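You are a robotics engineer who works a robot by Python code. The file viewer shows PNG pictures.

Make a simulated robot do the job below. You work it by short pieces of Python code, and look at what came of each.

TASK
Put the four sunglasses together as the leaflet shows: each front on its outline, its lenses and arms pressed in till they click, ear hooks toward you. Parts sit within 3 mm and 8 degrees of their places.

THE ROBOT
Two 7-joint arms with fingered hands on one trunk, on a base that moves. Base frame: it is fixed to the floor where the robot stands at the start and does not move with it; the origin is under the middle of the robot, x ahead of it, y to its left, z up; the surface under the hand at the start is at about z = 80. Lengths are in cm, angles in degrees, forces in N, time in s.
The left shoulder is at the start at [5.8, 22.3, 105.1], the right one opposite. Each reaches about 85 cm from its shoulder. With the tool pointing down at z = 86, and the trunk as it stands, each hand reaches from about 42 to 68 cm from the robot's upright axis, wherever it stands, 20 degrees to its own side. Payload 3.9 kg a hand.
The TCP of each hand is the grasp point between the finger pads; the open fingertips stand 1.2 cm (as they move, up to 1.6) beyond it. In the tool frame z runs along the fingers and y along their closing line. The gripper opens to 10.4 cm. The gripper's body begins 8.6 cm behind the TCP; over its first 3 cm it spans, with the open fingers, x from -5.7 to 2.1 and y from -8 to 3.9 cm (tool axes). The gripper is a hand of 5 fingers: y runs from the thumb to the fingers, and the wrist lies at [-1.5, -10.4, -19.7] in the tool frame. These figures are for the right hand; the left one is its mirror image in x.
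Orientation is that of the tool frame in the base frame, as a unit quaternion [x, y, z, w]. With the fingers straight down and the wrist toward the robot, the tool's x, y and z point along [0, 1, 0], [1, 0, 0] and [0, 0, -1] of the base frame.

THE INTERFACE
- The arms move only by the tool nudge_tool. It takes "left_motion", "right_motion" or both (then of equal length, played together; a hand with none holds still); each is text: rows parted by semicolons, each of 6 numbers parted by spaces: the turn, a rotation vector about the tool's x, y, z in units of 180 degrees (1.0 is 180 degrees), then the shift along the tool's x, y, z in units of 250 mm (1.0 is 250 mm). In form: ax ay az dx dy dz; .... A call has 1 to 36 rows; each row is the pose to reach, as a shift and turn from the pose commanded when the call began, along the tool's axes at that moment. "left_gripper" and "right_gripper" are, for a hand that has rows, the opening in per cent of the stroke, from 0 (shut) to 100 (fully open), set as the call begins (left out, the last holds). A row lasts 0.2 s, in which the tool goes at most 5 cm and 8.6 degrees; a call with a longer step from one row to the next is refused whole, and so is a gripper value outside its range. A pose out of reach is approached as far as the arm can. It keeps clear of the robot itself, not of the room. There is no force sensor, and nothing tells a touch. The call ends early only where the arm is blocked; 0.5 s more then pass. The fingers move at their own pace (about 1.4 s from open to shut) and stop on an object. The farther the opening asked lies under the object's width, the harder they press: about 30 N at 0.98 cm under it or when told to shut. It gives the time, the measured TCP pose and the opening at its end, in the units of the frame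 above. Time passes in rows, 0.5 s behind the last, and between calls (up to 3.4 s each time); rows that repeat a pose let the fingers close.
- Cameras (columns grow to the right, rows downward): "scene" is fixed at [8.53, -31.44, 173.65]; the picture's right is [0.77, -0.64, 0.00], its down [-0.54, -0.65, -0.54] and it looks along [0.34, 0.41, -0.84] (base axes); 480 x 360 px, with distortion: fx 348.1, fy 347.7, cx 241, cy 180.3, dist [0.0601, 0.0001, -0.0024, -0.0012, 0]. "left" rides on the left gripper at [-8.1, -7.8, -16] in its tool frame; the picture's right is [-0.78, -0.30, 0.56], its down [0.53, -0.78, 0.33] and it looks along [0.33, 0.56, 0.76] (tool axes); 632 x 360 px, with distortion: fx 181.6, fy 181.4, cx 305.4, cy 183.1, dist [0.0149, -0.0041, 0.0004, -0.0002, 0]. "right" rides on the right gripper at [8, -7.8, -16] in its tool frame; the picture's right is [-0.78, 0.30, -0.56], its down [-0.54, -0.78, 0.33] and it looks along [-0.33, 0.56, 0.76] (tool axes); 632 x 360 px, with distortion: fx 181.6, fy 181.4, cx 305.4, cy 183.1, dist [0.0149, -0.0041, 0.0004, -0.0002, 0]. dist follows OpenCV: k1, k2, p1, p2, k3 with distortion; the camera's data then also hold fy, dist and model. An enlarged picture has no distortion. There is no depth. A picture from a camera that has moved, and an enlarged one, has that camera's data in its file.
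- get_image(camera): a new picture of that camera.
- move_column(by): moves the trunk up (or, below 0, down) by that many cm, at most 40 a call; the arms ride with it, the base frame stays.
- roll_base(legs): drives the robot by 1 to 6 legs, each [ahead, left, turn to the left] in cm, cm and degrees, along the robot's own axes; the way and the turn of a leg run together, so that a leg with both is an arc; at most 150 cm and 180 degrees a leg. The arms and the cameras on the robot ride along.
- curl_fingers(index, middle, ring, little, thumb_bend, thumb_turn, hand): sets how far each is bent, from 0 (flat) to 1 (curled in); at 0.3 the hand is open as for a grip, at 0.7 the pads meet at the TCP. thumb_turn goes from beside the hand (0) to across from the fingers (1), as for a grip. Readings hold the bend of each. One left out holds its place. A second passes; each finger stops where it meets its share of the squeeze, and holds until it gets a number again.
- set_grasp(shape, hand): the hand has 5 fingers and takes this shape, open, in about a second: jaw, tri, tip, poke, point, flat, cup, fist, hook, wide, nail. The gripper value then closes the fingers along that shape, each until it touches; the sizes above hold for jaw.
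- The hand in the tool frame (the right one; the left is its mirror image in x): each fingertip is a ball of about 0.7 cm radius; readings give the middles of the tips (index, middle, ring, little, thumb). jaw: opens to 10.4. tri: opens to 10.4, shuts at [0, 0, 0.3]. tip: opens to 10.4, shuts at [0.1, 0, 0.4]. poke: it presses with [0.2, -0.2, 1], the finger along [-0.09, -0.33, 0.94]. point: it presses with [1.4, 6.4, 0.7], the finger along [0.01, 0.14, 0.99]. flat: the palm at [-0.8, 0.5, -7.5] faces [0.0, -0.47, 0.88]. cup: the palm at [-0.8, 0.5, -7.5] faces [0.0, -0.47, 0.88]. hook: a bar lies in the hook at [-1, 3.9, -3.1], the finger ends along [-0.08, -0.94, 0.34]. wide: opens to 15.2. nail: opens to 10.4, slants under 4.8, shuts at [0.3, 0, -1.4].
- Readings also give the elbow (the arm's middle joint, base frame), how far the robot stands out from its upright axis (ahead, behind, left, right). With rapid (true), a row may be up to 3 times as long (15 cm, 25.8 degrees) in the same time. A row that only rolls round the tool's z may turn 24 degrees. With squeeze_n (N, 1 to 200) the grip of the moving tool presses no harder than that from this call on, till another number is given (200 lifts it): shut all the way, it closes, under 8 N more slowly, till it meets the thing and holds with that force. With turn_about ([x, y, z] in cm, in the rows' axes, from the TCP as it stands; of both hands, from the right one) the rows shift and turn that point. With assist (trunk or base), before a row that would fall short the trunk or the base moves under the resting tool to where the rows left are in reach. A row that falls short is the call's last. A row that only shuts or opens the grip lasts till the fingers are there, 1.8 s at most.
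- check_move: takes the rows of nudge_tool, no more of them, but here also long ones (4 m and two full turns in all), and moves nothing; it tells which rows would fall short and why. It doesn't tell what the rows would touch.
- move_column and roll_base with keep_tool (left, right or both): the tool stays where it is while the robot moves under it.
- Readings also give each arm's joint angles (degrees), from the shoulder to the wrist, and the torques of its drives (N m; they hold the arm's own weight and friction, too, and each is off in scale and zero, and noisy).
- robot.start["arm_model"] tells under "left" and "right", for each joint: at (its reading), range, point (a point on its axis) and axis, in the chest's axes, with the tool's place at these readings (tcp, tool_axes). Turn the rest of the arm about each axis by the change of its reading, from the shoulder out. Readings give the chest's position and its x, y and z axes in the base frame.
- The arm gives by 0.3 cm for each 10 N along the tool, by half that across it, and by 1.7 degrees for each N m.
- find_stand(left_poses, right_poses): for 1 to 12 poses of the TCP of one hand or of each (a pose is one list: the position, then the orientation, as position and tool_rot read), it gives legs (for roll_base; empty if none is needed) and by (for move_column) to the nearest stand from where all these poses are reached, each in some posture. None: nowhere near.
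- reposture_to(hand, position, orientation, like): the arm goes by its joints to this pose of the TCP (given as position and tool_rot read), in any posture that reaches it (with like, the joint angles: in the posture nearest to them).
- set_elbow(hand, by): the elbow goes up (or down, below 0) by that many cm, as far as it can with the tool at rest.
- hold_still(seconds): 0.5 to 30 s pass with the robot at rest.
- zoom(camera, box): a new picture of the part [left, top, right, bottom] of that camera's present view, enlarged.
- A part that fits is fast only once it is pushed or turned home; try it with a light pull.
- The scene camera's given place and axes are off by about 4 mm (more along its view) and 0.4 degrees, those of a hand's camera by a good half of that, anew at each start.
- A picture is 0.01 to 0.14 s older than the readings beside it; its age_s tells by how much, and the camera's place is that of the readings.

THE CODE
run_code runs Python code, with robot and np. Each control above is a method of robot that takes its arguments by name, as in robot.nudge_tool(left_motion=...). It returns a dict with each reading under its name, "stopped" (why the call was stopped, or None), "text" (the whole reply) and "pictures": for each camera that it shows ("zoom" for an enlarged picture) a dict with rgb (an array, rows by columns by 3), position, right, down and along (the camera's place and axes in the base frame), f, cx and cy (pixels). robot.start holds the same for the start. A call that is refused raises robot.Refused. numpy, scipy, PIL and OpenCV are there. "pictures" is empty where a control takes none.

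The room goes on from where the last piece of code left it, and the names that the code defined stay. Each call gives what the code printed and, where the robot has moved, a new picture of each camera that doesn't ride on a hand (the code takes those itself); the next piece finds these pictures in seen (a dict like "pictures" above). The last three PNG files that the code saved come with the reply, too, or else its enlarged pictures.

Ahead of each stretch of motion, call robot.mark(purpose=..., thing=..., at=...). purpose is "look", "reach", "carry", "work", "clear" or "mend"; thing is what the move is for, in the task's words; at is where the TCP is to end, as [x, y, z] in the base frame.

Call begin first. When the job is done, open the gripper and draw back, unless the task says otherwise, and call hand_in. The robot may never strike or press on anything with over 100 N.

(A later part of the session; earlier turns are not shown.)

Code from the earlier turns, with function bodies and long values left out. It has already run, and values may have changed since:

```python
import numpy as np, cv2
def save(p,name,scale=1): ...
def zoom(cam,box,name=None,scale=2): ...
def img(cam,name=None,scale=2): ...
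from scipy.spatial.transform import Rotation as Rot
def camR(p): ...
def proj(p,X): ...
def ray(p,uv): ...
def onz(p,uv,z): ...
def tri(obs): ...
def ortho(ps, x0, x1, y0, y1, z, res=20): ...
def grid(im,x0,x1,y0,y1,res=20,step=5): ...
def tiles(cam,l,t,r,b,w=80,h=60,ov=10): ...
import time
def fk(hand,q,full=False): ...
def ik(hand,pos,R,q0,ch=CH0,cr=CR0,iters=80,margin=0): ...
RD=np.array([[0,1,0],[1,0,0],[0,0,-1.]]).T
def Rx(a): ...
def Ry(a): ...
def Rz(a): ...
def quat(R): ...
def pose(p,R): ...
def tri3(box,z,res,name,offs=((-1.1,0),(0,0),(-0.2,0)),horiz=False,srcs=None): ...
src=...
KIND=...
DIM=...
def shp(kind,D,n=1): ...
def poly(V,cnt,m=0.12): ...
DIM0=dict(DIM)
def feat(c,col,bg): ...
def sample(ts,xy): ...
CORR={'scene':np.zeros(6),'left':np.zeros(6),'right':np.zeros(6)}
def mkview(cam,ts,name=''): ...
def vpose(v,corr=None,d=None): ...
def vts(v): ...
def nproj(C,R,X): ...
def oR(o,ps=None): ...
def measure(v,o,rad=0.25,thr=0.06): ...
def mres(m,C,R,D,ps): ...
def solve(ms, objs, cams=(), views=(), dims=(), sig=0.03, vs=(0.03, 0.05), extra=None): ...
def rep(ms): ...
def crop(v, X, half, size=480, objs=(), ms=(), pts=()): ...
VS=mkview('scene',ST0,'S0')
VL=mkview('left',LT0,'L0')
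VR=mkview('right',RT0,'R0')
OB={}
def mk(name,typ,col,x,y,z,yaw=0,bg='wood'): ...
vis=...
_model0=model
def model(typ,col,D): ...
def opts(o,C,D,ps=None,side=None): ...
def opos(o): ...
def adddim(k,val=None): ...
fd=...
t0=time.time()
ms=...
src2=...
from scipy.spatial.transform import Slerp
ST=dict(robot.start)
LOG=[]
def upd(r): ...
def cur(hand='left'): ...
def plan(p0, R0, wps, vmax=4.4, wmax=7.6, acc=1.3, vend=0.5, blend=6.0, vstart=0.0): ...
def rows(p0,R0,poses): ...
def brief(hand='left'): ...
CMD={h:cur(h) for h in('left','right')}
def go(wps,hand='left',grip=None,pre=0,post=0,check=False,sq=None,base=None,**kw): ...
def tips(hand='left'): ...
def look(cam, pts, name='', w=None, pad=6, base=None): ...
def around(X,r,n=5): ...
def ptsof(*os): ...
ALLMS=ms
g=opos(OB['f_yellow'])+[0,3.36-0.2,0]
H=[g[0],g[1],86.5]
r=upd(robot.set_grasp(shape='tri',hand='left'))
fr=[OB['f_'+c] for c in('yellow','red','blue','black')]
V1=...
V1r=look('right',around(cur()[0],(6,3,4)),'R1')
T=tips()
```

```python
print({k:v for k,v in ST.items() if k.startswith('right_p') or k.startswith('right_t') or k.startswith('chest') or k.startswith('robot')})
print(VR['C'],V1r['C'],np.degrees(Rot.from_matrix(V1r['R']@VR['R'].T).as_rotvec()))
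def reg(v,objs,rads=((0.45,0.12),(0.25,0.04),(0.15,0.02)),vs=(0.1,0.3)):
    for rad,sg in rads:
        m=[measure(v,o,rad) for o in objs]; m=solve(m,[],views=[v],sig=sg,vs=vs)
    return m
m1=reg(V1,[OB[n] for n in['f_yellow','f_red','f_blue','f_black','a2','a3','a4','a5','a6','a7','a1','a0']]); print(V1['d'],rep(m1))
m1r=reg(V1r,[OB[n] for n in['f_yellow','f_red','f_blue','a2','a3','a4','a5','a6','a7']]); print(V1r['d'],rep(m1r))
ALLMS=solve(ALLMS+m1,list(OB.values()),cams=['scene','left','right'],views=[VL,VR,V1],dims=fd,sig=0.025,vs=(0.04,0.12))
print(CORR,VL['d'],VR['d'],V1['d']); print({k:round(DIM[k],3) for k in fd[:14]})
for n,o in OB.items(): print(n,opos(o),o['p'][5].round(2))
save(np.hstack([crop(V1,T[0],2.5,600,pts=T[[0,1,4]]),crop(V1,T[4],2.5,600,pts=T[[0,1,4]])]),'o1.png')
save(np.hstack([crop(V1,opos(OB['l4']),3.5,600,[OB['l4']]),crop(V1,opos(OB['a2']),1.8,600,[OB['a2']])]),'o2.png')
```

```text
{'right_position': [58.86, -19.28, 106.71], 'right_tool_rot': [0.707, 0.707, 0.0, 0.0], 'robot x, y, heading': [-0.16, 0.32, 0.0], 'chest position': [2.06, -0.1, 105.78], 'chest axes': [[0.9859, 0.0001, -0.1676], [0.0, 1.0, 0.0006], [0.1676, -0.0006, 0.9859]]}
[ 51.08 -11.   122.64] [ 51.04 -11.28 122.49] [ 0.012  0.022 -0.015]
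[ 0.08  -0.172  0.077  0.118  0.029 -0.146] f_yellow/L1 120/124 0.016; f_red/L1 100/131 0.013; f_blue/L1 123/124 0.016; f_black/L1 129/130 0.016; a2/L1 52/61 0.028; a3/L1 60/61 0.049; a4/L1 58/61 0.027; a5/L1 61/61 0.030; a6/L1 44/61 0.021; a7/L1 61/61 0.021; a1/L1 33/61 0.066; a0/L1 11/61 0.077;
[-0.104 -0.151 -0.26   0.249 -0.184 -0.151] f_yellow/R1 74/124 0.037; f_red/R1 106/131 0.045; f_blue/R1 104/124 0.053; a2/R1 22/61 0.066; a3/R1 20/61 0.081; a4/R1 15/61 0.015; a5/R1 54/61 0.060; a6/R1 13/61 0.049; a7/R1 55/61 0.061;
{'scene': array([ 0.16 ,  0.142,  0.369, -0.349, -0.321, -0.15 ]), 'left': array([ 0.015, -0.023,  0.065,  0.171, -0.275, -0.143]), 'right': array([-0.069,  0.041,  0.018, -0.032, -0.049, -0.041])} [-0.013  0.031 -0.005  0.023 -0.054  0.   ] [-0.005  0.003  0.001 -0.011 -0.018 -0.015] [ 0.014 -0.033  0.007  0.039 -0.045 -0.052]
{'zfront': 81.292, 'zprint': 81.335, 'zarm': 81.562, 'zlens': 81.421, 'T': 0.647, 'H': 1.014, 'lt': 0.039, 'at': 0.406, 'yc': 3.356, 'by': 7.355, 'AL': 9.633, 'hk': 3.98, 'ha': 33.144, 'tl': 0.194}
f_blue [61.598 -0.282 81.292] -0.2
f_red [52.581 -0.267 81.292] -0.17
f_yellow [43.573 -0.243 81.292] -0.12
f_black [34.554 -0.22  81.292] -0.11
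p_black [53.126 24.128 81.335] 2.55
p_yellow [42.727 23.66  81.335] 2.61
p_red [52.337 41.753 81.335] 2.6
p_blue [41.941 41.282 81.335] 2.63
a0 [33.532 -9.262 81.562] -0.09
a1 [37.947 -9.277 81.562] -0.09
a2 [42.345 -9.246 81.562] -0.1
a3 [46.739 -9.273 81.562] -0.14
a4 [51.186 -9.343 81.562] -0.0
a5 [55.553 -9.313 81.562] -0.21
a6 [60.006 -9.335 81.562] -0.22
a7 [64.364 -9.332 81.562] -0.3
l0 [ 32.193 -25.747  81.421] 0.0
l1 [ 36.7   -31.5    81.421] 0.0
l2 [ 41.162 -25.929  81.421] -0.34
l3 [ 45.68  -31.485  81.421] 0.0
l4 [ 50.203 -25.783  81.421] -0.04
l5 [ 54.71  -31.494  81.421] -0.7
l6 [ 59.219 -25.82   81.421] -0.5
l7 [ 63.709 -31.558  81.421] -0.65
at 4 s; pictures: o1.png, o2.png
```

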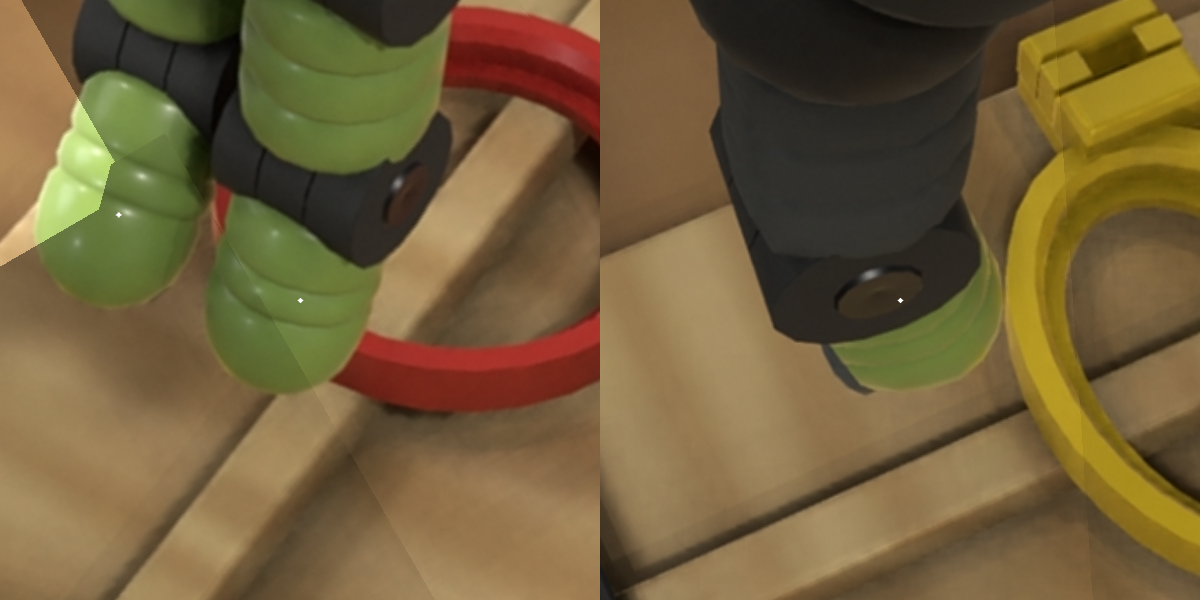

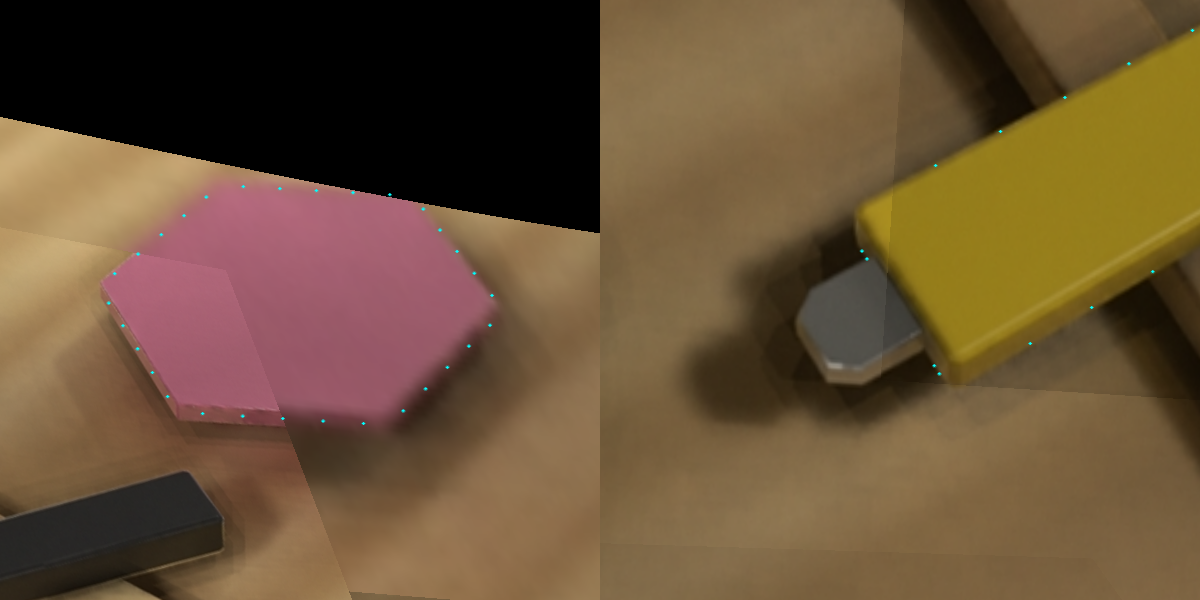

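```python
MOUNT={'left':np.array([-8.1,-7.8,-16.]),'right':np.array([8,-7.8,-16.])}
st=robot.start
VL['tcp']=(np.array(st['left_position']),Rot.from_quat(st['left_tool_rot']).as_matrix()); VR['tcp']=(np.array(st['right_position']),Rot.from_quat(st['right_tool_rot']).as_matrix())
RCT={'left':Rot.from_matrix([v['R']@v['tcp'][1] for v in(VL,V1)]).mean().as_matrix(),'right':Rot.from_matrix([v['R']@v['tcp'][1] for v in(VR,V1r)]).mean().as_matrix()}
def fixC(v):
    if v['cam']!='scene':
        Rt=v['R'].T@RCT[v['cam']]; v['C_given']=v.get('C_given',v['C']); v['C']=v['tcp'][0]+Rt@MOUNT[v['cam']]
    return v
for v in(VL,VR,V1,V1r): fixC(v); v['d'][:]=0; print(v['name'],v['C_given']-v['C'],np.degrees(Rot.from_matrix(v['R']@v['tcp'][1]@RCT[v['cam']].T).as_rotvec()))
_look0=look
def look(*a,**k): return fixC(_look0(*a,**k))
vis['L1']=['f_yellow','f_red','f_blue','f_black','a2','a3','a4','a5','a6','a7','a1']; vis['R1']=['f_red','f_blue']
ALLMS=solve(ALLMS,list(OB.values()),cams=['scene','left','right'],views=[VL,VR,V1],dims=fd,sig=0.04,vs=(0.03,0.05))
m1r=reg(V1r,[OB[n] for n in['f_yellow','f_red','f_blue']],vs=(0.05,0.05)); print(V1r['d'],rep(m1r))
ms=[measure(v,OB[n],0.15) for v in (VS,VL,VR,V1,V1r) for n in vis[v['name']]]
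ALLMS=solve(ms,list(OB.values()),cams=['scene','left','right'],views=[VL,VR,V1,V1r],dims=fd,sig=0.025,vs=(0.03,0.05))
print(CORR,VL['d'],VR['d'],V1['d'],V1r['d']); print({k:round(DIM[k],3) for k in fd[:14]})
for n,o in OB.items(): print(n,opos(o),o['p'][5].round(2))
print(rep([m for m in ALLMS if m['v'] is V1]))
save(np.hstack([crop(V1,T[0],2.5,600,pts=T[[0,1,4]]),crop(V1,T[4],2.5,600,pts=T[[0,1,4]])]),'o1.png')
```

```text
L0 [-0.055 -0.106 -0.136] [ 0.025  0.047 -0.069]
R0 [ 0.003  0.258 -0.077] [-0.006 -0.011  0.008]
L1 [-0.135 -0.003 -0.104] [-0.025 -0.047  0.069]
R1 [-0.023  0.002 -0.223] [ 0.006  0.011 -0.008]
[-0.02   0.056  0.048  0.096 -0.033 -0.032] f_yellow/R1 72/124 0.023; f_red/R1 107/131 0.045; f_blue/R1 108/124 0.056;
{'scene': array([ 0.216,  0.141,  0.112, -0.343, -0.324, -0.085]), 'left': array([ 0.151, -0.016,  0.006,  0.209, -0.311, -0.104]), 'right': array([-0.14 , -0.081, -0.016, -0.034, -0.076,  0.008])} [-0.004 -0.001 -0.005 -0.011 -0.012  0.025] [-0.014 -0.023 -0.007 -0.045  0.019 -0.026] [ 0.01   0.     0.005  0.024 -0.008 -0.031] [ 0.009  0.02   0.006  0.043 -0.023  0.026]
{'zfront': 81.298, 'zprint': 81.335, 'zarm': 81.577, 'zlens': 81.442, 'T': 0.661, 'H': 1.023, 'lt': 0.05, 'at': 0.42, 'yc': 3.362, 'by': 7.371, 'AL': 9.651, 'hk': 3.991, 'ha': 33.181, 'tl': 0.213}
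f_blue [61.687 -0.35  81.298] -0.14
f_red [52.646 -0.345 81.298] -0.11
f_yellow [43.618 -0.331 81.298] -0.06
f_black [34.578 -0.313 81.298] -0.06
p_black [53.171 24.107 81.335] 2.61
p_yellow [42.747 23.627 81.335] 2.67
p_red [52.36  41.766 81.335] 2.67
p_blue [41.94  41.28  81.335] 2.69
a0 [33.555 -9.373 81.577] 0.02
a1 [37.984 -9.391 81.577] -0.01
a2 [42.397 -9.361 81.577] -0.05
a3 [46.801 -9.382 81.577] -0.09
a4 [51.256 -9.438 81.577] 0.07
a5 [55.635 -9.408 81.577] -0.13
a6 [60.095 -9.429 81.577] -0.15
a7 [64.467 -9.423 81.577] -0.22
l0 [ 32.234 -25.9    81.442] 0.0
l1 [ 36.7   -31.5    81.442] 0.0
l2 [ 41.179 -26.012  81.442] -2.59
l3 [ 45.759 -31.638  81.442] 0.0
l4 [ 50.286 -25.919  81.442] -0.0
l5 [ 54.804 -31.65   81.442] -0.68
l6 [ 59.323 -25.95   81.442] -0.53
l7 [ 63.831 -31.7    81.442] -0.62
f_yellow/L1 119/124 0.015; f_red/L1 100/131 0.012; f_blue/L1 123/124 0.011; f_black/L1 130/130 0.010; a2/L1 55/61 0.011; a3/L1 60/61 0.018; a4/L1 54/61 0.018; a5/L1 61/61 0.010; a6/L1 41/61 0.019; a7/L1 61/61 0.006; a1/L1 37/61 0.035;
at 4 s; pictures: o1.png
```

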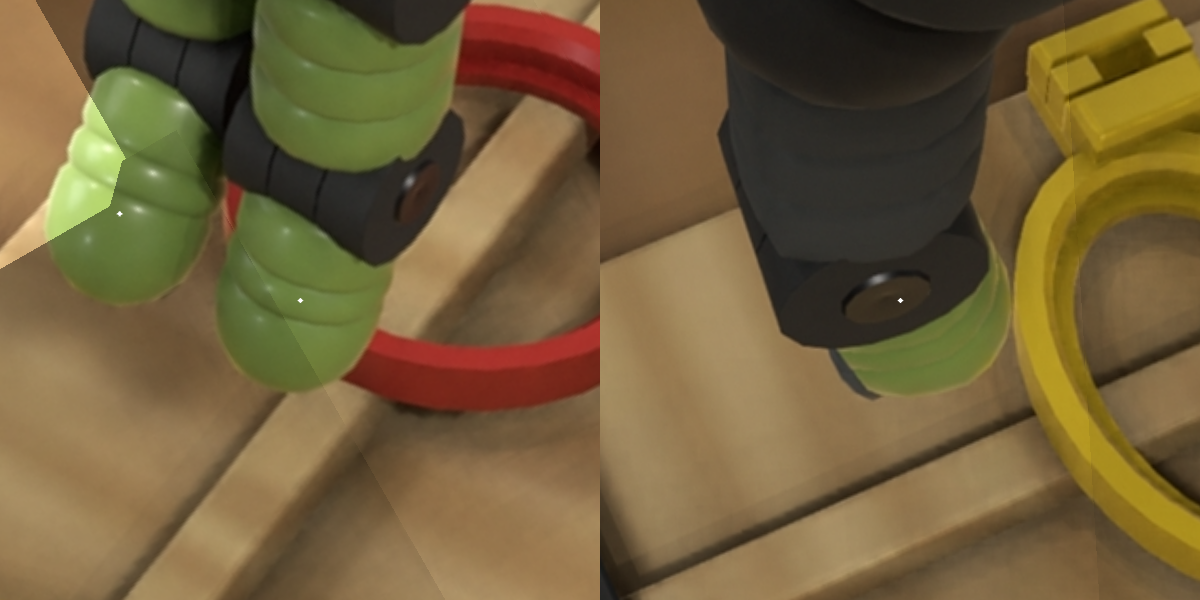

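```python
def anchor(hand='left',g=1.0,v=None):
    p,R=cur(hand)
    if v is not None: R=v['R'].T@RCT[hand]
    p0,R0=CMD[hand]; CMD[hand]=(p0+g*(p-p0),Rot.from_rotvec(g*Rot.from_matrix(R@R0.T).as_rotvec()).as_matrix()@R0)
anchor(v=V1)
g=opos(OB['f_yellow'])+[0,3.36,0]; G=np.array([g[0],g[1],82.42])
go([(G,RD)],vmax=2.0)
go([],grip=0,sq=10,post=3)
print(ST['left_fingertips'],ST['left_bend']); print(tips())
V2=look('left',np.vstack([ptsof(OB['f_yellow'],OB['f_black'],OB['f_red']),around(tips()[0],1.2),around(tips()[4],1.2)]),'L2')
save(crop(V2,opos(OB['f_yellow'])+[0,1,0.5],(8,6),1200,[OB['f_yellow']],pts=tips()[[0,1,4]]),'o1.png')
```

```text
left t 5.4 pos [43.69  2.97 82.88] rot [ 0.24 -0.24 -0.08] w 6.02 stop None q [99.7, 25.5, -94.9, 125.4, 50.6, -92.9, 100.2]
   4 rows; off the command by [ 0.072 -0.059  0.46 ] [ 0.24 -0.24 -0.08]
left t 6.6 pos [43.57  3.01 82.74] rot [ 0.16  0.49 -0.16] w 4.11 stop None q [99.7, 25.5, -94.7, 125.2, 51.2, -92.7, 100.0]
   3 rows; off the command by [-0.048 -0.019  0.32 ] [ 0.16  0.49 -0.16]
[[-0.96, 2.19, 0.43], [0.84, 2.23, 0.5], [2.48, -0.77, -5.61], [3.71, -0.88, -6.26], [0.01, -3.75, 0.31]] [0.58, 0.59, 0.95, 0.96, 0.5, 1.0]
[[45.754  2.045 82.289]
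 [45.798  3.845 82.223]
 [42.855  5.476 88.363]
 [42.754  6.705 89.018]
 [39.818  3.031 82.462]]
at 7 s; pictures: scene, o1.png
```

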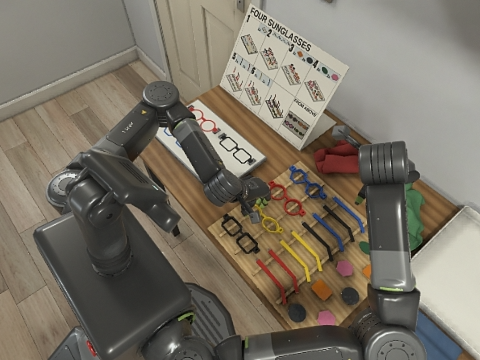

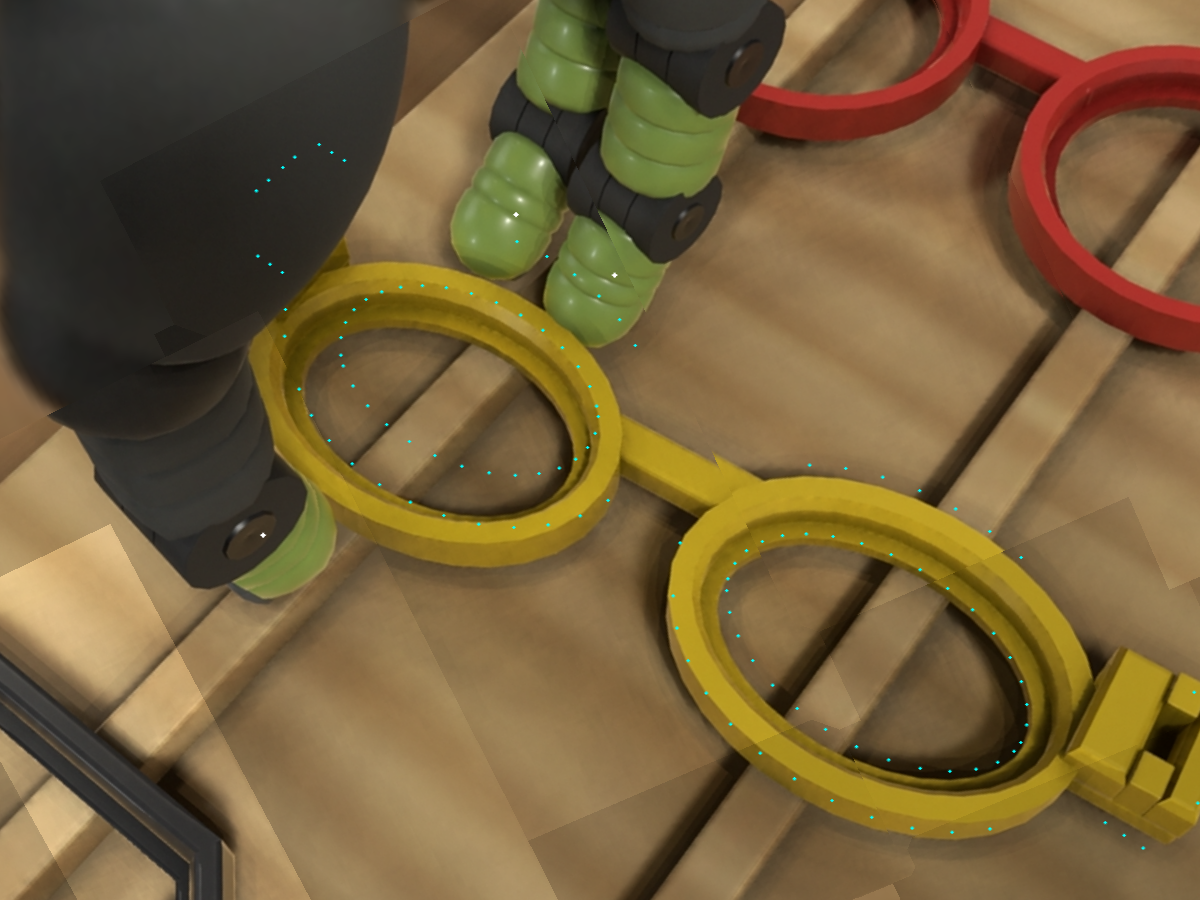

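```python
r=robot.get_image(camera='left'); print(r['text']); print(r.keys())
upd(r)
V2=look('left',np.vstack([ptsof(OB['f_yellow'],OB['f_black'],OB['f_red']),around(tips()[0],1.2),around(tips()[4],1.2)]),'L2')
V2s=look('scene',around([42,3,83],(4,4,2)),'S2')
V2r=look('right',around([45,3,82],(4,4,2)),'R2')
m=reg(V2,[OB['f_red'],OB['f_black'],OB['f_blue'],OB['a2'],OB['a3']]); print(V2['d'],rep(m))
save(crop(V2,opos(OB['f_yellow'])+[0,1,0.5],(8,6),1200,[OB['f_yellow']],pts=tips()[[0,1,4]]),'o1.png')
save(np.hstack([crop(V2s,[42,3,82.5],6,700,pts=tips()[[0,1,4]]),crop(V2r,[44,3,82.5],6,700,pts=tips()[[0,1,4]])]),'o2.png')
```

```text
taken
dict_keys(['stopped', 'text', 'taken', 'pictures'])
[ 0.051  0.003 -0.043 -0.102  0.154 -0.014] f_red/L2 100/131 0.014; f_black/L2 127/130 0.010; f_blue/L2 102/124 0.014; a2/L2 8/61 0.104; a3/L2 3/61 0.013;
at 7 s; pictures: o1.png, o2.png
```

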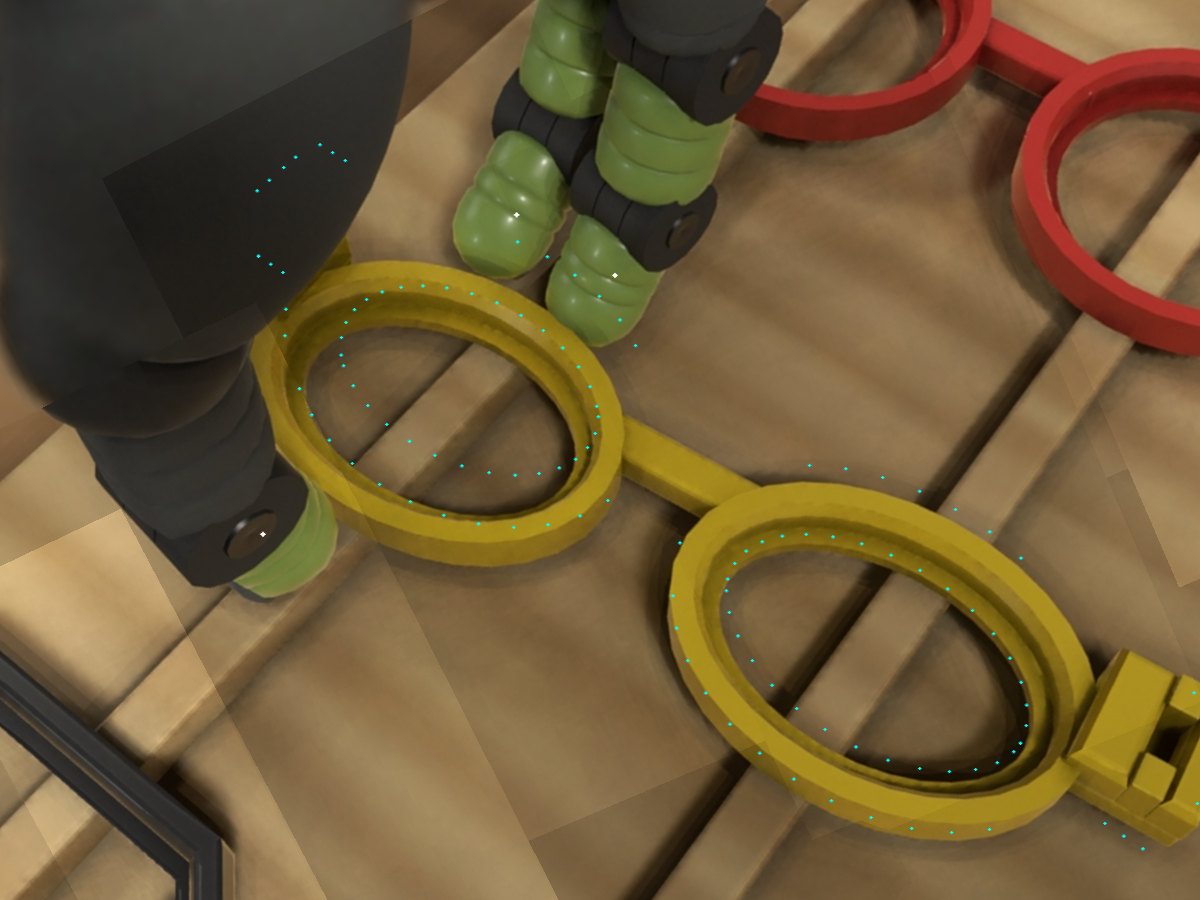

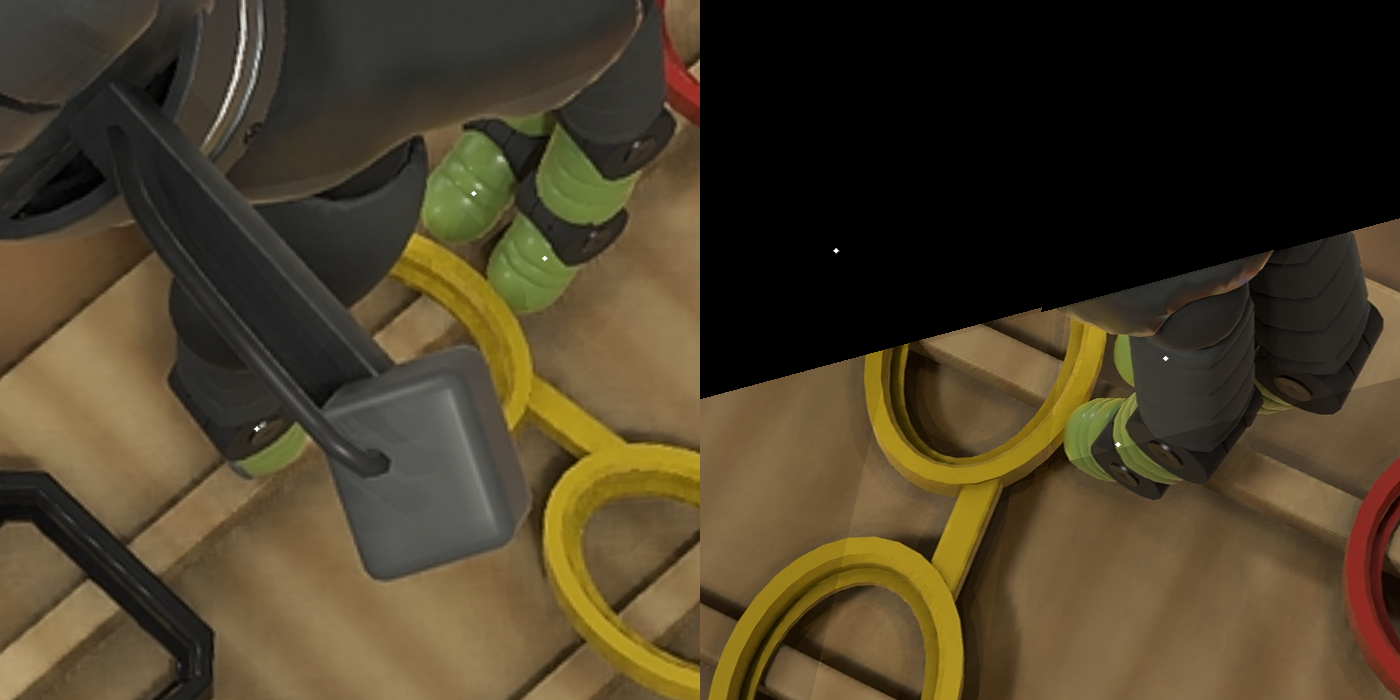

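```python
for v in (V2r,V2s): 
    m=reg(v,[OB['f_red'],OB['f_blue'],OB['a3'],OB['a5']]); print(v['d'],rep(m))
T2=tips(); X=T2[0]
def gridpx(im,st=50):
    im=im.copy()
    for a in range(0,im.shape[1],st):
        for b in range(0,im.shape[0],st): cv2.drawMarker(im,(a,b),(0,255,255),0,4,1)
    return im
row1=np.hstack([gridpx(crop(v,X,2.5,500,pts=T2[[0,1,4]])) for v in(V2,V2s,V2r)])
row2=np.hstack([gridpx(crop(v,T[0],2.5,500,pts=T[[0,1,4]])) for v in(V1,V1r)]+[gridpx(crop(V2,T2[4],2.5,500,pts=T2[[0,1,4]]))])
save(np.vstack([row1,row2]),'o1.png')
```

```text
[ 0.036 -0.146 -0.119  0.166 -0.146  0.008] f_red/R2 123/131 0.033; f_blue/R2 108/124 0.048; a3/R2 21/61 0.131; a5/R2 53/61 0.033;
[ 0.021 -0.018 -0.078  0.009  0.016  0.101] f_red/S2 109/131 0.017; f_blue/S2 65/124 0.101; a3/S2 24/61 0.133; a5/S2 58/61 0.078;
at 7 s; pictures: o1.png
```

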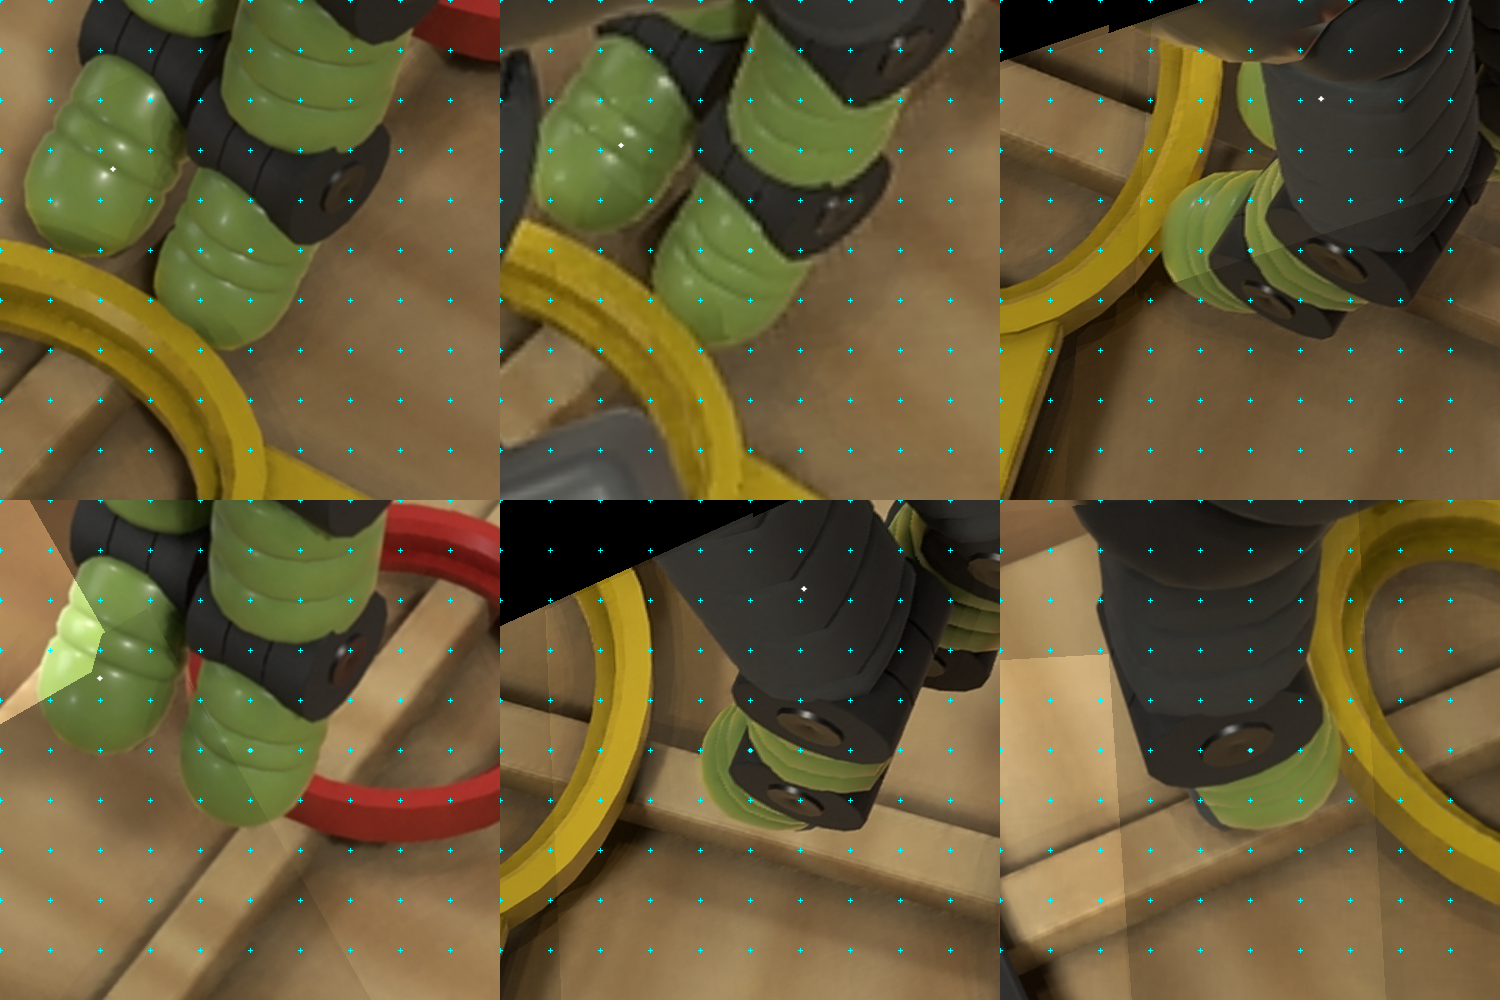

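```python
exec(src[src.index('def measure'):src.index('def mres')].replace("c,ok=sample(v['ts'],xy)","c,ok=sample([p for p in v['ts'] if p.get('dist') is None],xy)"))
V2r=look('right',np.vstack([around([45,3,82],(4,4,2)),ptsof(OB['f_red'],OB['f_blue'],OB['f_yellow'],OB['a3'],OB['a5'],OB['a7'],OB['l4'],OB['l7'])]),'R2')
vis['R2']=['f_red','f_blue','a3','a5','a7','l4','l7']; vis['L2']=['f_red','f_black']; vis['R1']=['f_red','f_yellow']
V2r['d'][:]=0;V2['d'][:]=0
y0=dict(OB['f_yellow'],p=OB['f_yellow']['p'].copy(),name='y0')
for rad,sg in((0.25,0.04),(0.15,0.025)):
    ms=[measure(v,OB[n],rad) for v in (VS,VL,VR,V1,V1r,V2r,V2) for n in vis[v['name']]]
    ALLMS=solve(ms,list(OB.values()),cams=['scene','left','right'],views=[VL,VR,V1,V1r,V2r,V2],dims=fd,sig=sg,vs=(0.03,0.05))
print(CORR); [print(v['name'],v['d']) for v in[VL,VR,V1,V1r,V2r,V2]]; print({k:round(DIM[k],3) for k in fd[:14]})
print(rep([m for m in ALLMS if m['v'] in(V2r,V1r)]) if False else '')
for n,o in OB.items(): print(n,opos(o),o['p'][5].round(2))
def cropray(v,X,half,size,uv):
    C,R=vpose(v); a=np.array(X,float)-C; L=np.linalg.norm(a); a/=L
    up=np.array([0,0,1.]) if abs(a[2])<0.95 else np.array([1.,0,0]); r=np.cross(a,up); r/=np.linalg.norm(r); d=np.cross(a,r)
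    hw,hh=(half,half) if np.isscalar(half) else half; f=size/2*L/hw
    D=a+r*(uv[0]-size/2)/f+d*(uv[1]-int(size*hh/hw)/2)/f; return C,D/np.linalg.norm(D)
def trirays(rs):
    A=np.zeros((3,3));b=np.zeros(3)
    for C,d in rs: M=np.eye(3)-np.outer(d,d);A+=M;b+=M@C
    X=np.linalg.solve(A,b); return X,[float(np.linalg.norm(np.cross(X-C,d))) for C,d in rs]
def fitobj(o,views,rads=((0.5,0.15),(0.3,0.05),(0.15,0.02))):
    for rad,sg in rads:
        m=solve([measure(v,o,rad) for v in views],[o],sig=sg)
    return m
Y=dict(name='Y',typ='front',col='yellow',p=np.r_[opos(OB['f_yellow'])+[-0.45,0,0],0,0,6.5],free=[0,1,2,3,4,5],bg='wood')
m=fitobj(Y,[V2,V2r]); print(Y['p'],Y['sd'],rep(m))
row1=np.hstack([gridpx(crop(v,X,2.5,500,pts=T2[[0,1,4]])) for v in(V2,V2r)])
row2=np.hstack([gridpx(crop(v,T[0],2.5,500,pts=T[[0,1,4]])) for v in(V1,V1r)])
save(np.vstack([row1,row2]),'o1.png'); save(crop(V2,Y['p'][:3],(8,6),1000,[Y],m),'o2.png')
```

```text
{'scene': array([ 0.129,  0.124,  0.108, -0.351, -0.374, -0.086]), 'left': array([ 0.13 , -0.03 ,  0.016,  0.187, -0.289, -0.102]), 'right': array([-0.118, -0.068, -0.049, -0.157, -0.087, -0.076])}
L0 [-0.006  0.005 -0.002 -0.001 -0.017  0.014]
R0 [-0.036 -0.007  0.013  0.007  0.012 -0.004]
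L1 [ 0.008  0.006  0.022  0.041 -0.022 -0.034]
R1 [ 0.     0.013 -0.002  0.024 -0.001  0.018]
R2 [ 0.032 -0.009 -0.012 -0.041 -0.017 -0.019]
L2 [ 0.003 -0.012 -0.019 -0.029  0.021  0.014]
{'zfront': 81.29, 'zprint': 81.32, 'zarm': 81.567, 'zlens': 81.416, 'T': 0.658, 'H': 1.015, 'lt': 0.064, 'at': 0.437, 'yc': 3.364, 'by': 7.376, 'AL': 9.656, 'hk': 3.993, 'ha': 33.209, 'tl': 0.205}

f_blue [61.727 -0.326 81.29 ] -0.13
f_red [52.682 -0.319 81.29 ] -0.13
f_yellow [43.65  -0.306 81.29 ] -0.07
f_black [34.609 -0.285 81.29 ] -0.06
p_black [53.215 24.142 81.32 ] 2.6
p_yellow [42.785 23.663 81.32 ] 2.66
p_red [52.409 41.802 81.32 ] 2.65
p_blue [41.983 41.316 81.32 ] 2.67
a0 [33.575 -9.343 81.567] 0.0
a1 [37.987 -9.359 81.567] 0.05
a2 [42.427 -9.341 81.567] -0.06
a3 [46.823 -9.356 81.567] -0.06
a4 [51.291 -9.411 81.567] 0.05
a5 [55.672 -9.386 81.567] -0.11
a6 [60.132 -9.407 81.567] -0.16
a7 [64.512 -9.401 81.567] -0.24
l0 [ 32.249 -25.876  81.416] 0.0
l1 [ 36.7   -31.5    81.416] 0.0
l2 [ 41.234 -25.884  81.416] -1.64
l3 [ 45.785 -31.619  81.416] 0.0
l4 [ 50.314 -25.901  81.416] -0.01
l5 [ 54.831 -31.665  81.416] -0.71
l6 [ 59.357 -25.937  81.416] -0.56
l7 [ 63.863 -31.688  81.416] -0.69
[43.208 -0.39  81.287 -0.159  0.381  4.989] [0.005 0.006 0.013 0.169 0.518 0.07 ] Y/L2 108/124 0.014; Y/R2 81/124 0.013;
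at 7 s; pictures: o1.png, o2.png
```

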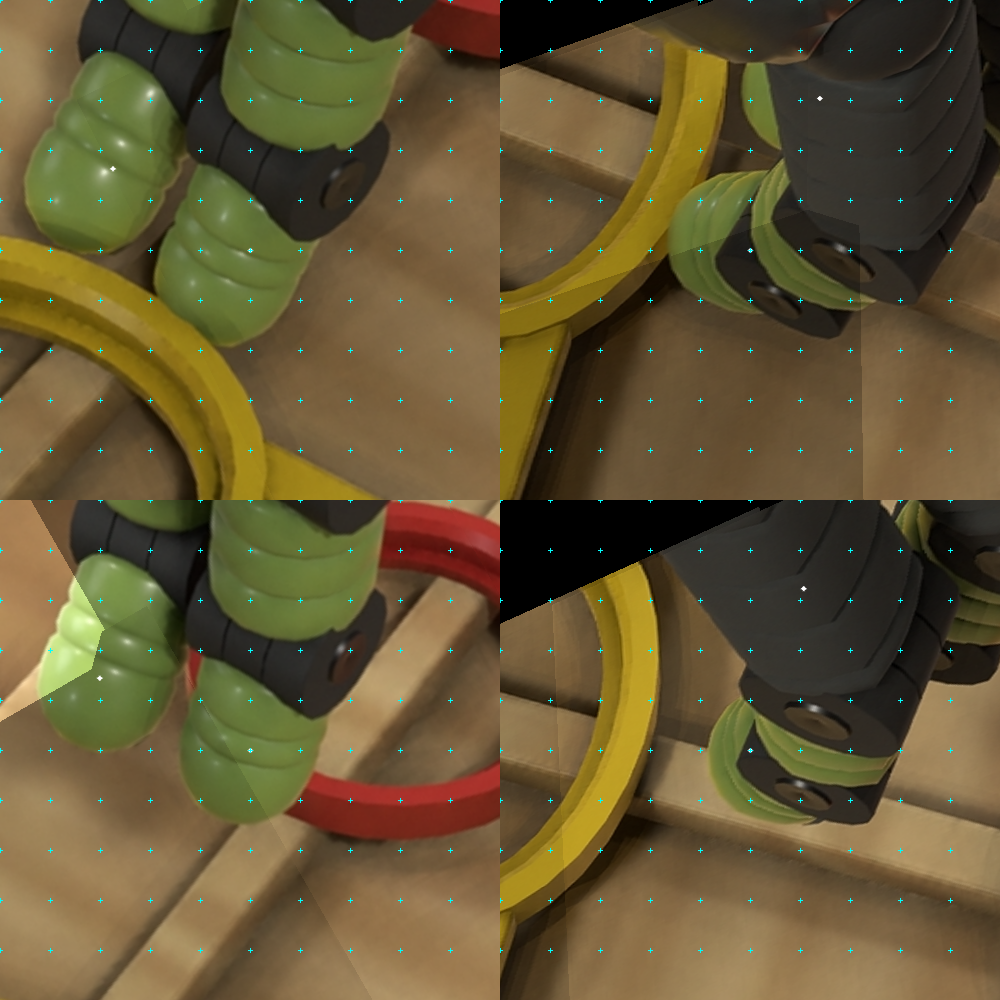

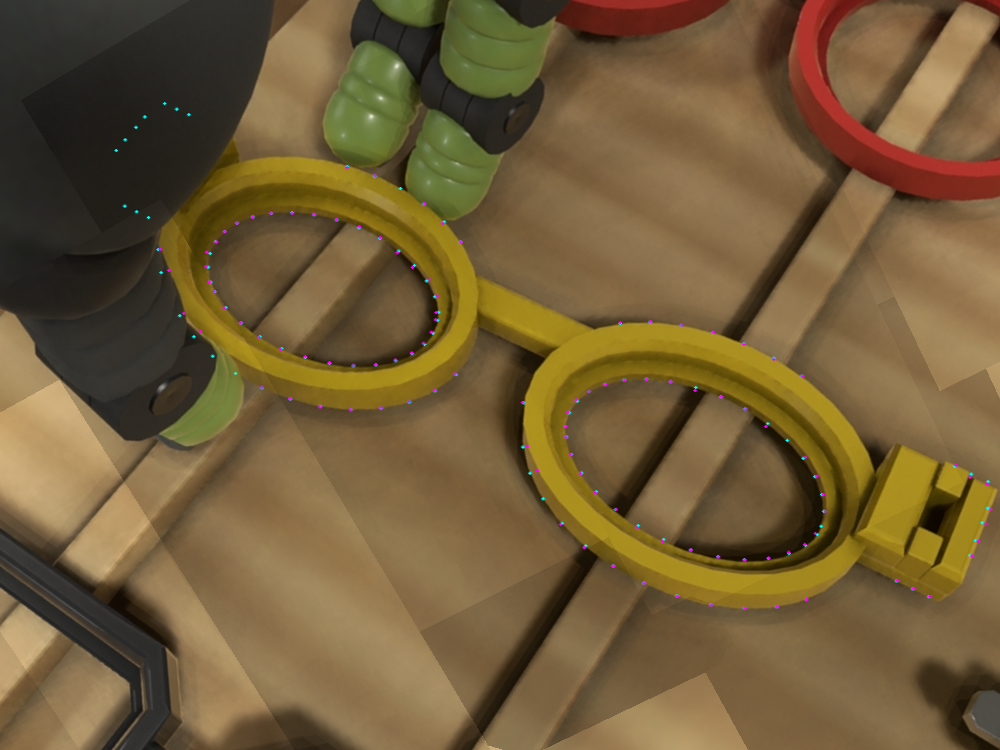

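```python
a=trirays([cropray(V1,T[0],2.5,500,(246,757-500)),cropray(V1r,T[0],2.5,500,(276,257))]); print(a,a[0]-T[0])
a=trirays([cropray(V2,X,2.5,500,(222,281)),cropray(V2r,X,2.5,500,(235,243))]); print(a,a[0]-T2[0])
for h,c,r in LOG: print(r['left_position'],r['left_fingertips'],r['left_bend'],r['left_gripper_width'],r['left_joint torques'],r['chest position'])
r=robot.check_move(left_motion='0 0 0 0 0 0'); print(r['text'])
```

```text
(array([47.471,  1.992, 85.65 ]), [0.011059213905956268, 0.011059213905950525]) [ 0.224  0.178 -0.466]
(array([45.526,  2.215, 81.86 ]), [0.01496538599263326, 0.014965385992627712]) [-0.227  0.17  -0.429]
[43.53, 2.77, 86.52] [[-0.95, 3.72, 0.39], [0.9, 3.74, 0.43], [2.48, -0.77, -5.61], [3.71, -0.88, -6.26], [0.0, -3.8, 0.3]] [0.47, 0.47, 0.95, 0.96, 0.47, 1.0] 5.97 [12.47, 0.98, 8.38, -0.44, -0.51, 0.08, 0.03] [2.06, -0.1, 105.78]
[43.69, 2.97, 82.88] [[-0.95, 3.72, 0.39], [0.9, 3.74, 0.43], [2.48, -0.77, -5.61], [3.71, -0.88, -6.26], [0.0, -3.8, 0.3]] [0.47, 0.47, 0.95, 0.96, 0.47, 1.0] 6.02 [9.3, 0.74, 4.84, -0.07, 0.11, 0.15, -0.05] [2.08, -0.06, 105.68]
[43.57, 3.01, 82.74] [[-0.96, 2.19, 0.43], [0.84, 2.23, 0.5], [2.48, -0.77, -5.61], [3.71, -0.88, -6.26], [0.01, -3.75, 0.31]] [0.58, 0.59, 0.95, 0.96, 0.5, 1.0] 4.11 [10.01, 1.11, 4.94, -1.05, -0.42, -0.1, -0.06] [2.06, -0.06, 105.66]
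every row is in reach
left fingertips at the last pose, as now bent (base frame): [[45.2, 2.2, 82.0], [45.3, 4.0, 82.0], [42.9, 5.6, 88.0], [42.7, 6.8, 88.6], [39.9, 3.1, 82.1]]
at 7 s; pictures: scene
```

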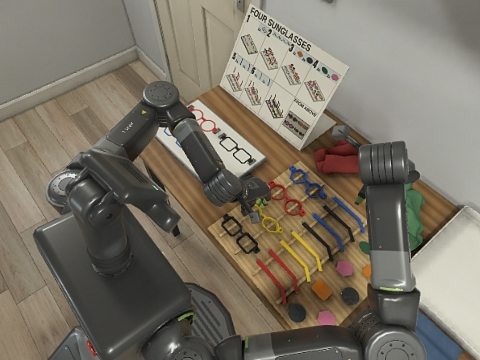

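```python
def shiftmap(s):
    s=np.array(s,float)
    CORR['scene'][:3]+=VS['R']@s; CORR['left'][:3]+=V1['R']@s; CORR['right'][:3]+=VR['R']@s
    for o in OB.values(): o['p'][:2]+=s[:2]
    for k in('zfront','zprint','zarm','zlens'): DIM[k]+=s[2]; DIM0[k]+=s[2]
shiftmap([-0.25,-0.15,0.48]); Y['p'][:3]+=[-0.25,-0.15,0.48]; print(CORR)
pj=opos(OB['p_yellow']); print(pj)
robot.mark(purpose='carry',thing='yellow front',at=[float(pj[0])+0.6,float(pj[1])+3.4,83.0])
p0,R0=CMD['left']
go([(p0+[0,0,2.6],RD)],vmax=1.5)
print(ST['left_fingertips'],ST['left_bend'])
V3=look('left',np.vstack([ptsof(Y)+[0,0,2.2],ptsof(OB['f_red'],OB['f_black']),around(tips()[0],1.2),around(tips()[4],1.2)]),'L3')
V3r=look('right',np.vstack([ptsof(Y)+[0,0,2.2],ptsof(OB['f_red'],OB['f_blue'])]),'R3')
m=reg(V3,[OB['f_red'],OB['f_black']],vs=(0.03,0.08)); print(V3['d'],rep(m))
m=reg(V3r,[OB['f_red'],OB['f_blue']],vs=(0.03,0.08)); print(V3r['d'],rep(m))
Y['p'][2]+=2.25; m=fitobj(Y,[V3,V3r]); print(Y['p'],Y['sd'],rep(m))
save(crop(V3,Y['p'][:3],(8,6),1000,[Y],m,pts=tips()[[0,1,4]]),'o2.png')
```

```text
{'scene': array([ 0.032,  0.099, -0.444, -0.351, -0.374, -0.086]), 'left': array([ 0.056, -0.075, -0.538,  0.187, -0.289, -0.102]), 'right': array([ 0.191,  0.048, -0.503, -0.157, -0.087, -0.076])}
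[42.535 23.513 81.8  ]
left t 8.1 pos [43.57  3.17 85.12] rot [ 0.32 -0.16 -0.08] w 1.22 stop None q [101.8, 25.5, -92.1, 126.0, 54.2, -94.9, 99.3]
   3 rows; off the command by [-0.048  0.141  0.1  ] [ 0.32 -0.16 -0.08]
[[-0.81, 0.19, 0.33], [0.92, 0.42, 0.35], [2.38, -0.85, -5.8], [3.51, -0.75, -6.46], [-0.05, -2.1, 0.25]] [0.71, 0.71, 0.97, 0.98, 0.58, 1.0]
[ 0.065  0.019 -0.034  0.024 -0.111 -0.014] f_red/L3 113/131 0.012; f_black/L3 125/130 0.008;
[-0.006 -0.001  0.006  0.007  0.012 -0.021] f_red/R3 131/131 0.013; f_blue/R3 124/124 0.012;
[42.767 -0.647 82.456  8.283 -2.289  8.959] [0.012 0.011 0.056 0.785 1.179 0.187] Y/L3 38/124 0.032; Y/R3 55/124 0.023;
at 8 s; pictures: scene, o2.png
```

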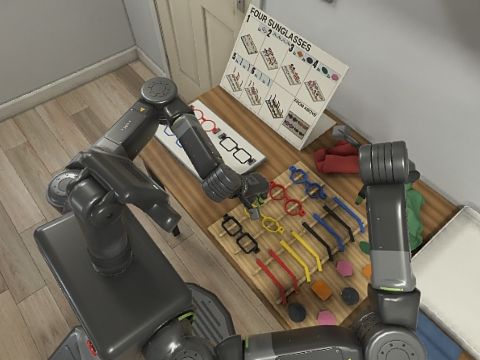

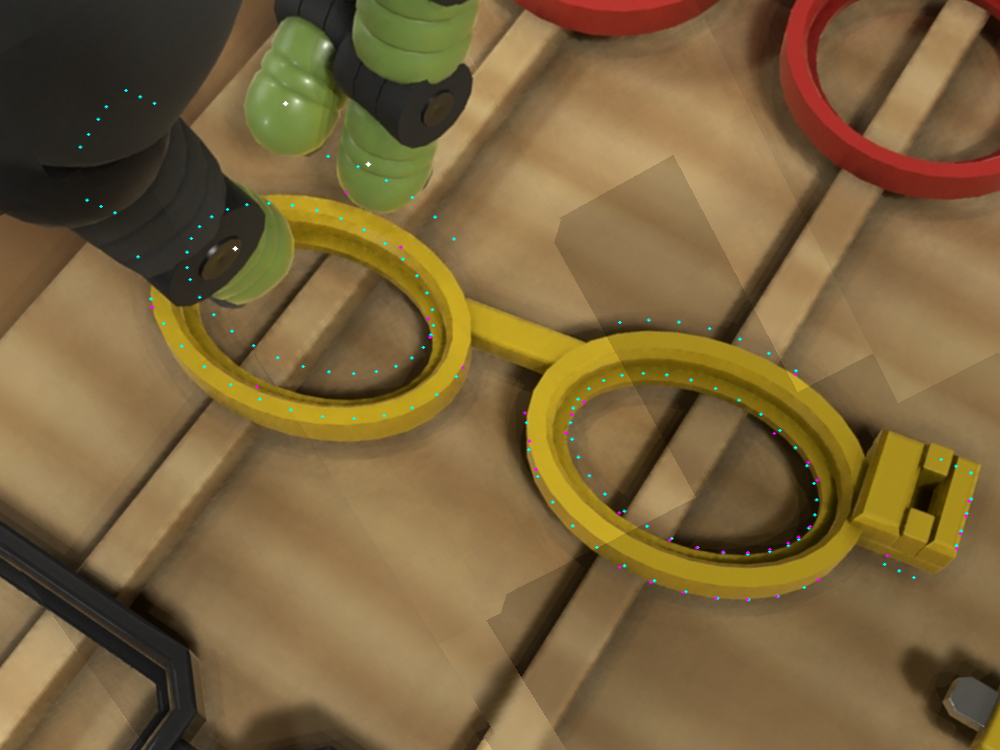

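```python
Y.update(p=np.array([42.5,-0.5,DIM['zfront'],0,0,11.]),free=[0,1,5])
V3=look('left',np.vstack([ptsof(Y),ptsof(OB['f_red'],OB['f_black']),around(tips()[0],1.2),around(tips()[4],1.2)]),'L3')
V3r=look('right',np.vstack([ptsof(Y),ptsof(OB['f_red'],OB['f_blue']),around(tips()[0],1.2)]),'R3')
m=reg(V3,[OB['f_red'],OB['f_black']],vs=(0.03,0.08)); print(V3['d'],rep(m))
m=reg(V3r,[OB['f_red'],OB['f_blue']],vs=(0.03,0.08)); print(V3r['d'],rep(m))
m=fitobj(Y,[V3,V3r]); print(Y['p'],Y['sd'],rep(m))
Y['free']=[0,1,2,3,4,5]; m=fitobj(Y,[V3,V3r],((0.15,0.02),)); print(Y['p'],Y['sd'],rep(m))
print(robot.check_move(left_motion='0 0 0 0 0 0')['text'])
save(np.hstack([crop(V3,Y['p'][:3]+[0,1,1],(7,7),750,[Y],m,pts=tips()[[0,1,4]]),crop(V3r,Y['p'][:3]+[0,1,1],(7,7),750,[Y],m,pts=tips()[[0,1,4]])]),'o2.png')
```

```text
[ 0.067  0.017 -0.032  0.029 -0.113 -0.02 ] f_red/L3 113/131 0.012; f_black/L3 129/130 0.008;
[-0.006 -0.001  0.006  0.006  0.012 -0.02 ] f_red/R3 131/131 0.013; f_blue/R3 124/124 0.012;
[42.723 -0.63  81.77   0.     0.     9.536] [0.004 0.006 0.07 ] Y/L3 100/124 0.015; Y/R3 69/124 0.022;
[42.723 -0.636 81.788 -0.487  0.171  9.506] [0.006 0.007 0.016 0.235 0.568 0.082] Y/L3 101/124 0.011; Y/R3 67/124 0.018;
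every row is in reach
left fingertips at the last pose, as now bent (base frame): [[44.0, 2.2, 84.6], [44.0, 4.0, 84.6], [42.8, 5.6, 90.6], [42.7, 6.7, 91.2], [41.7, 3.1, 84.7]]
at 8 s; pictures: scene, o2.png
```

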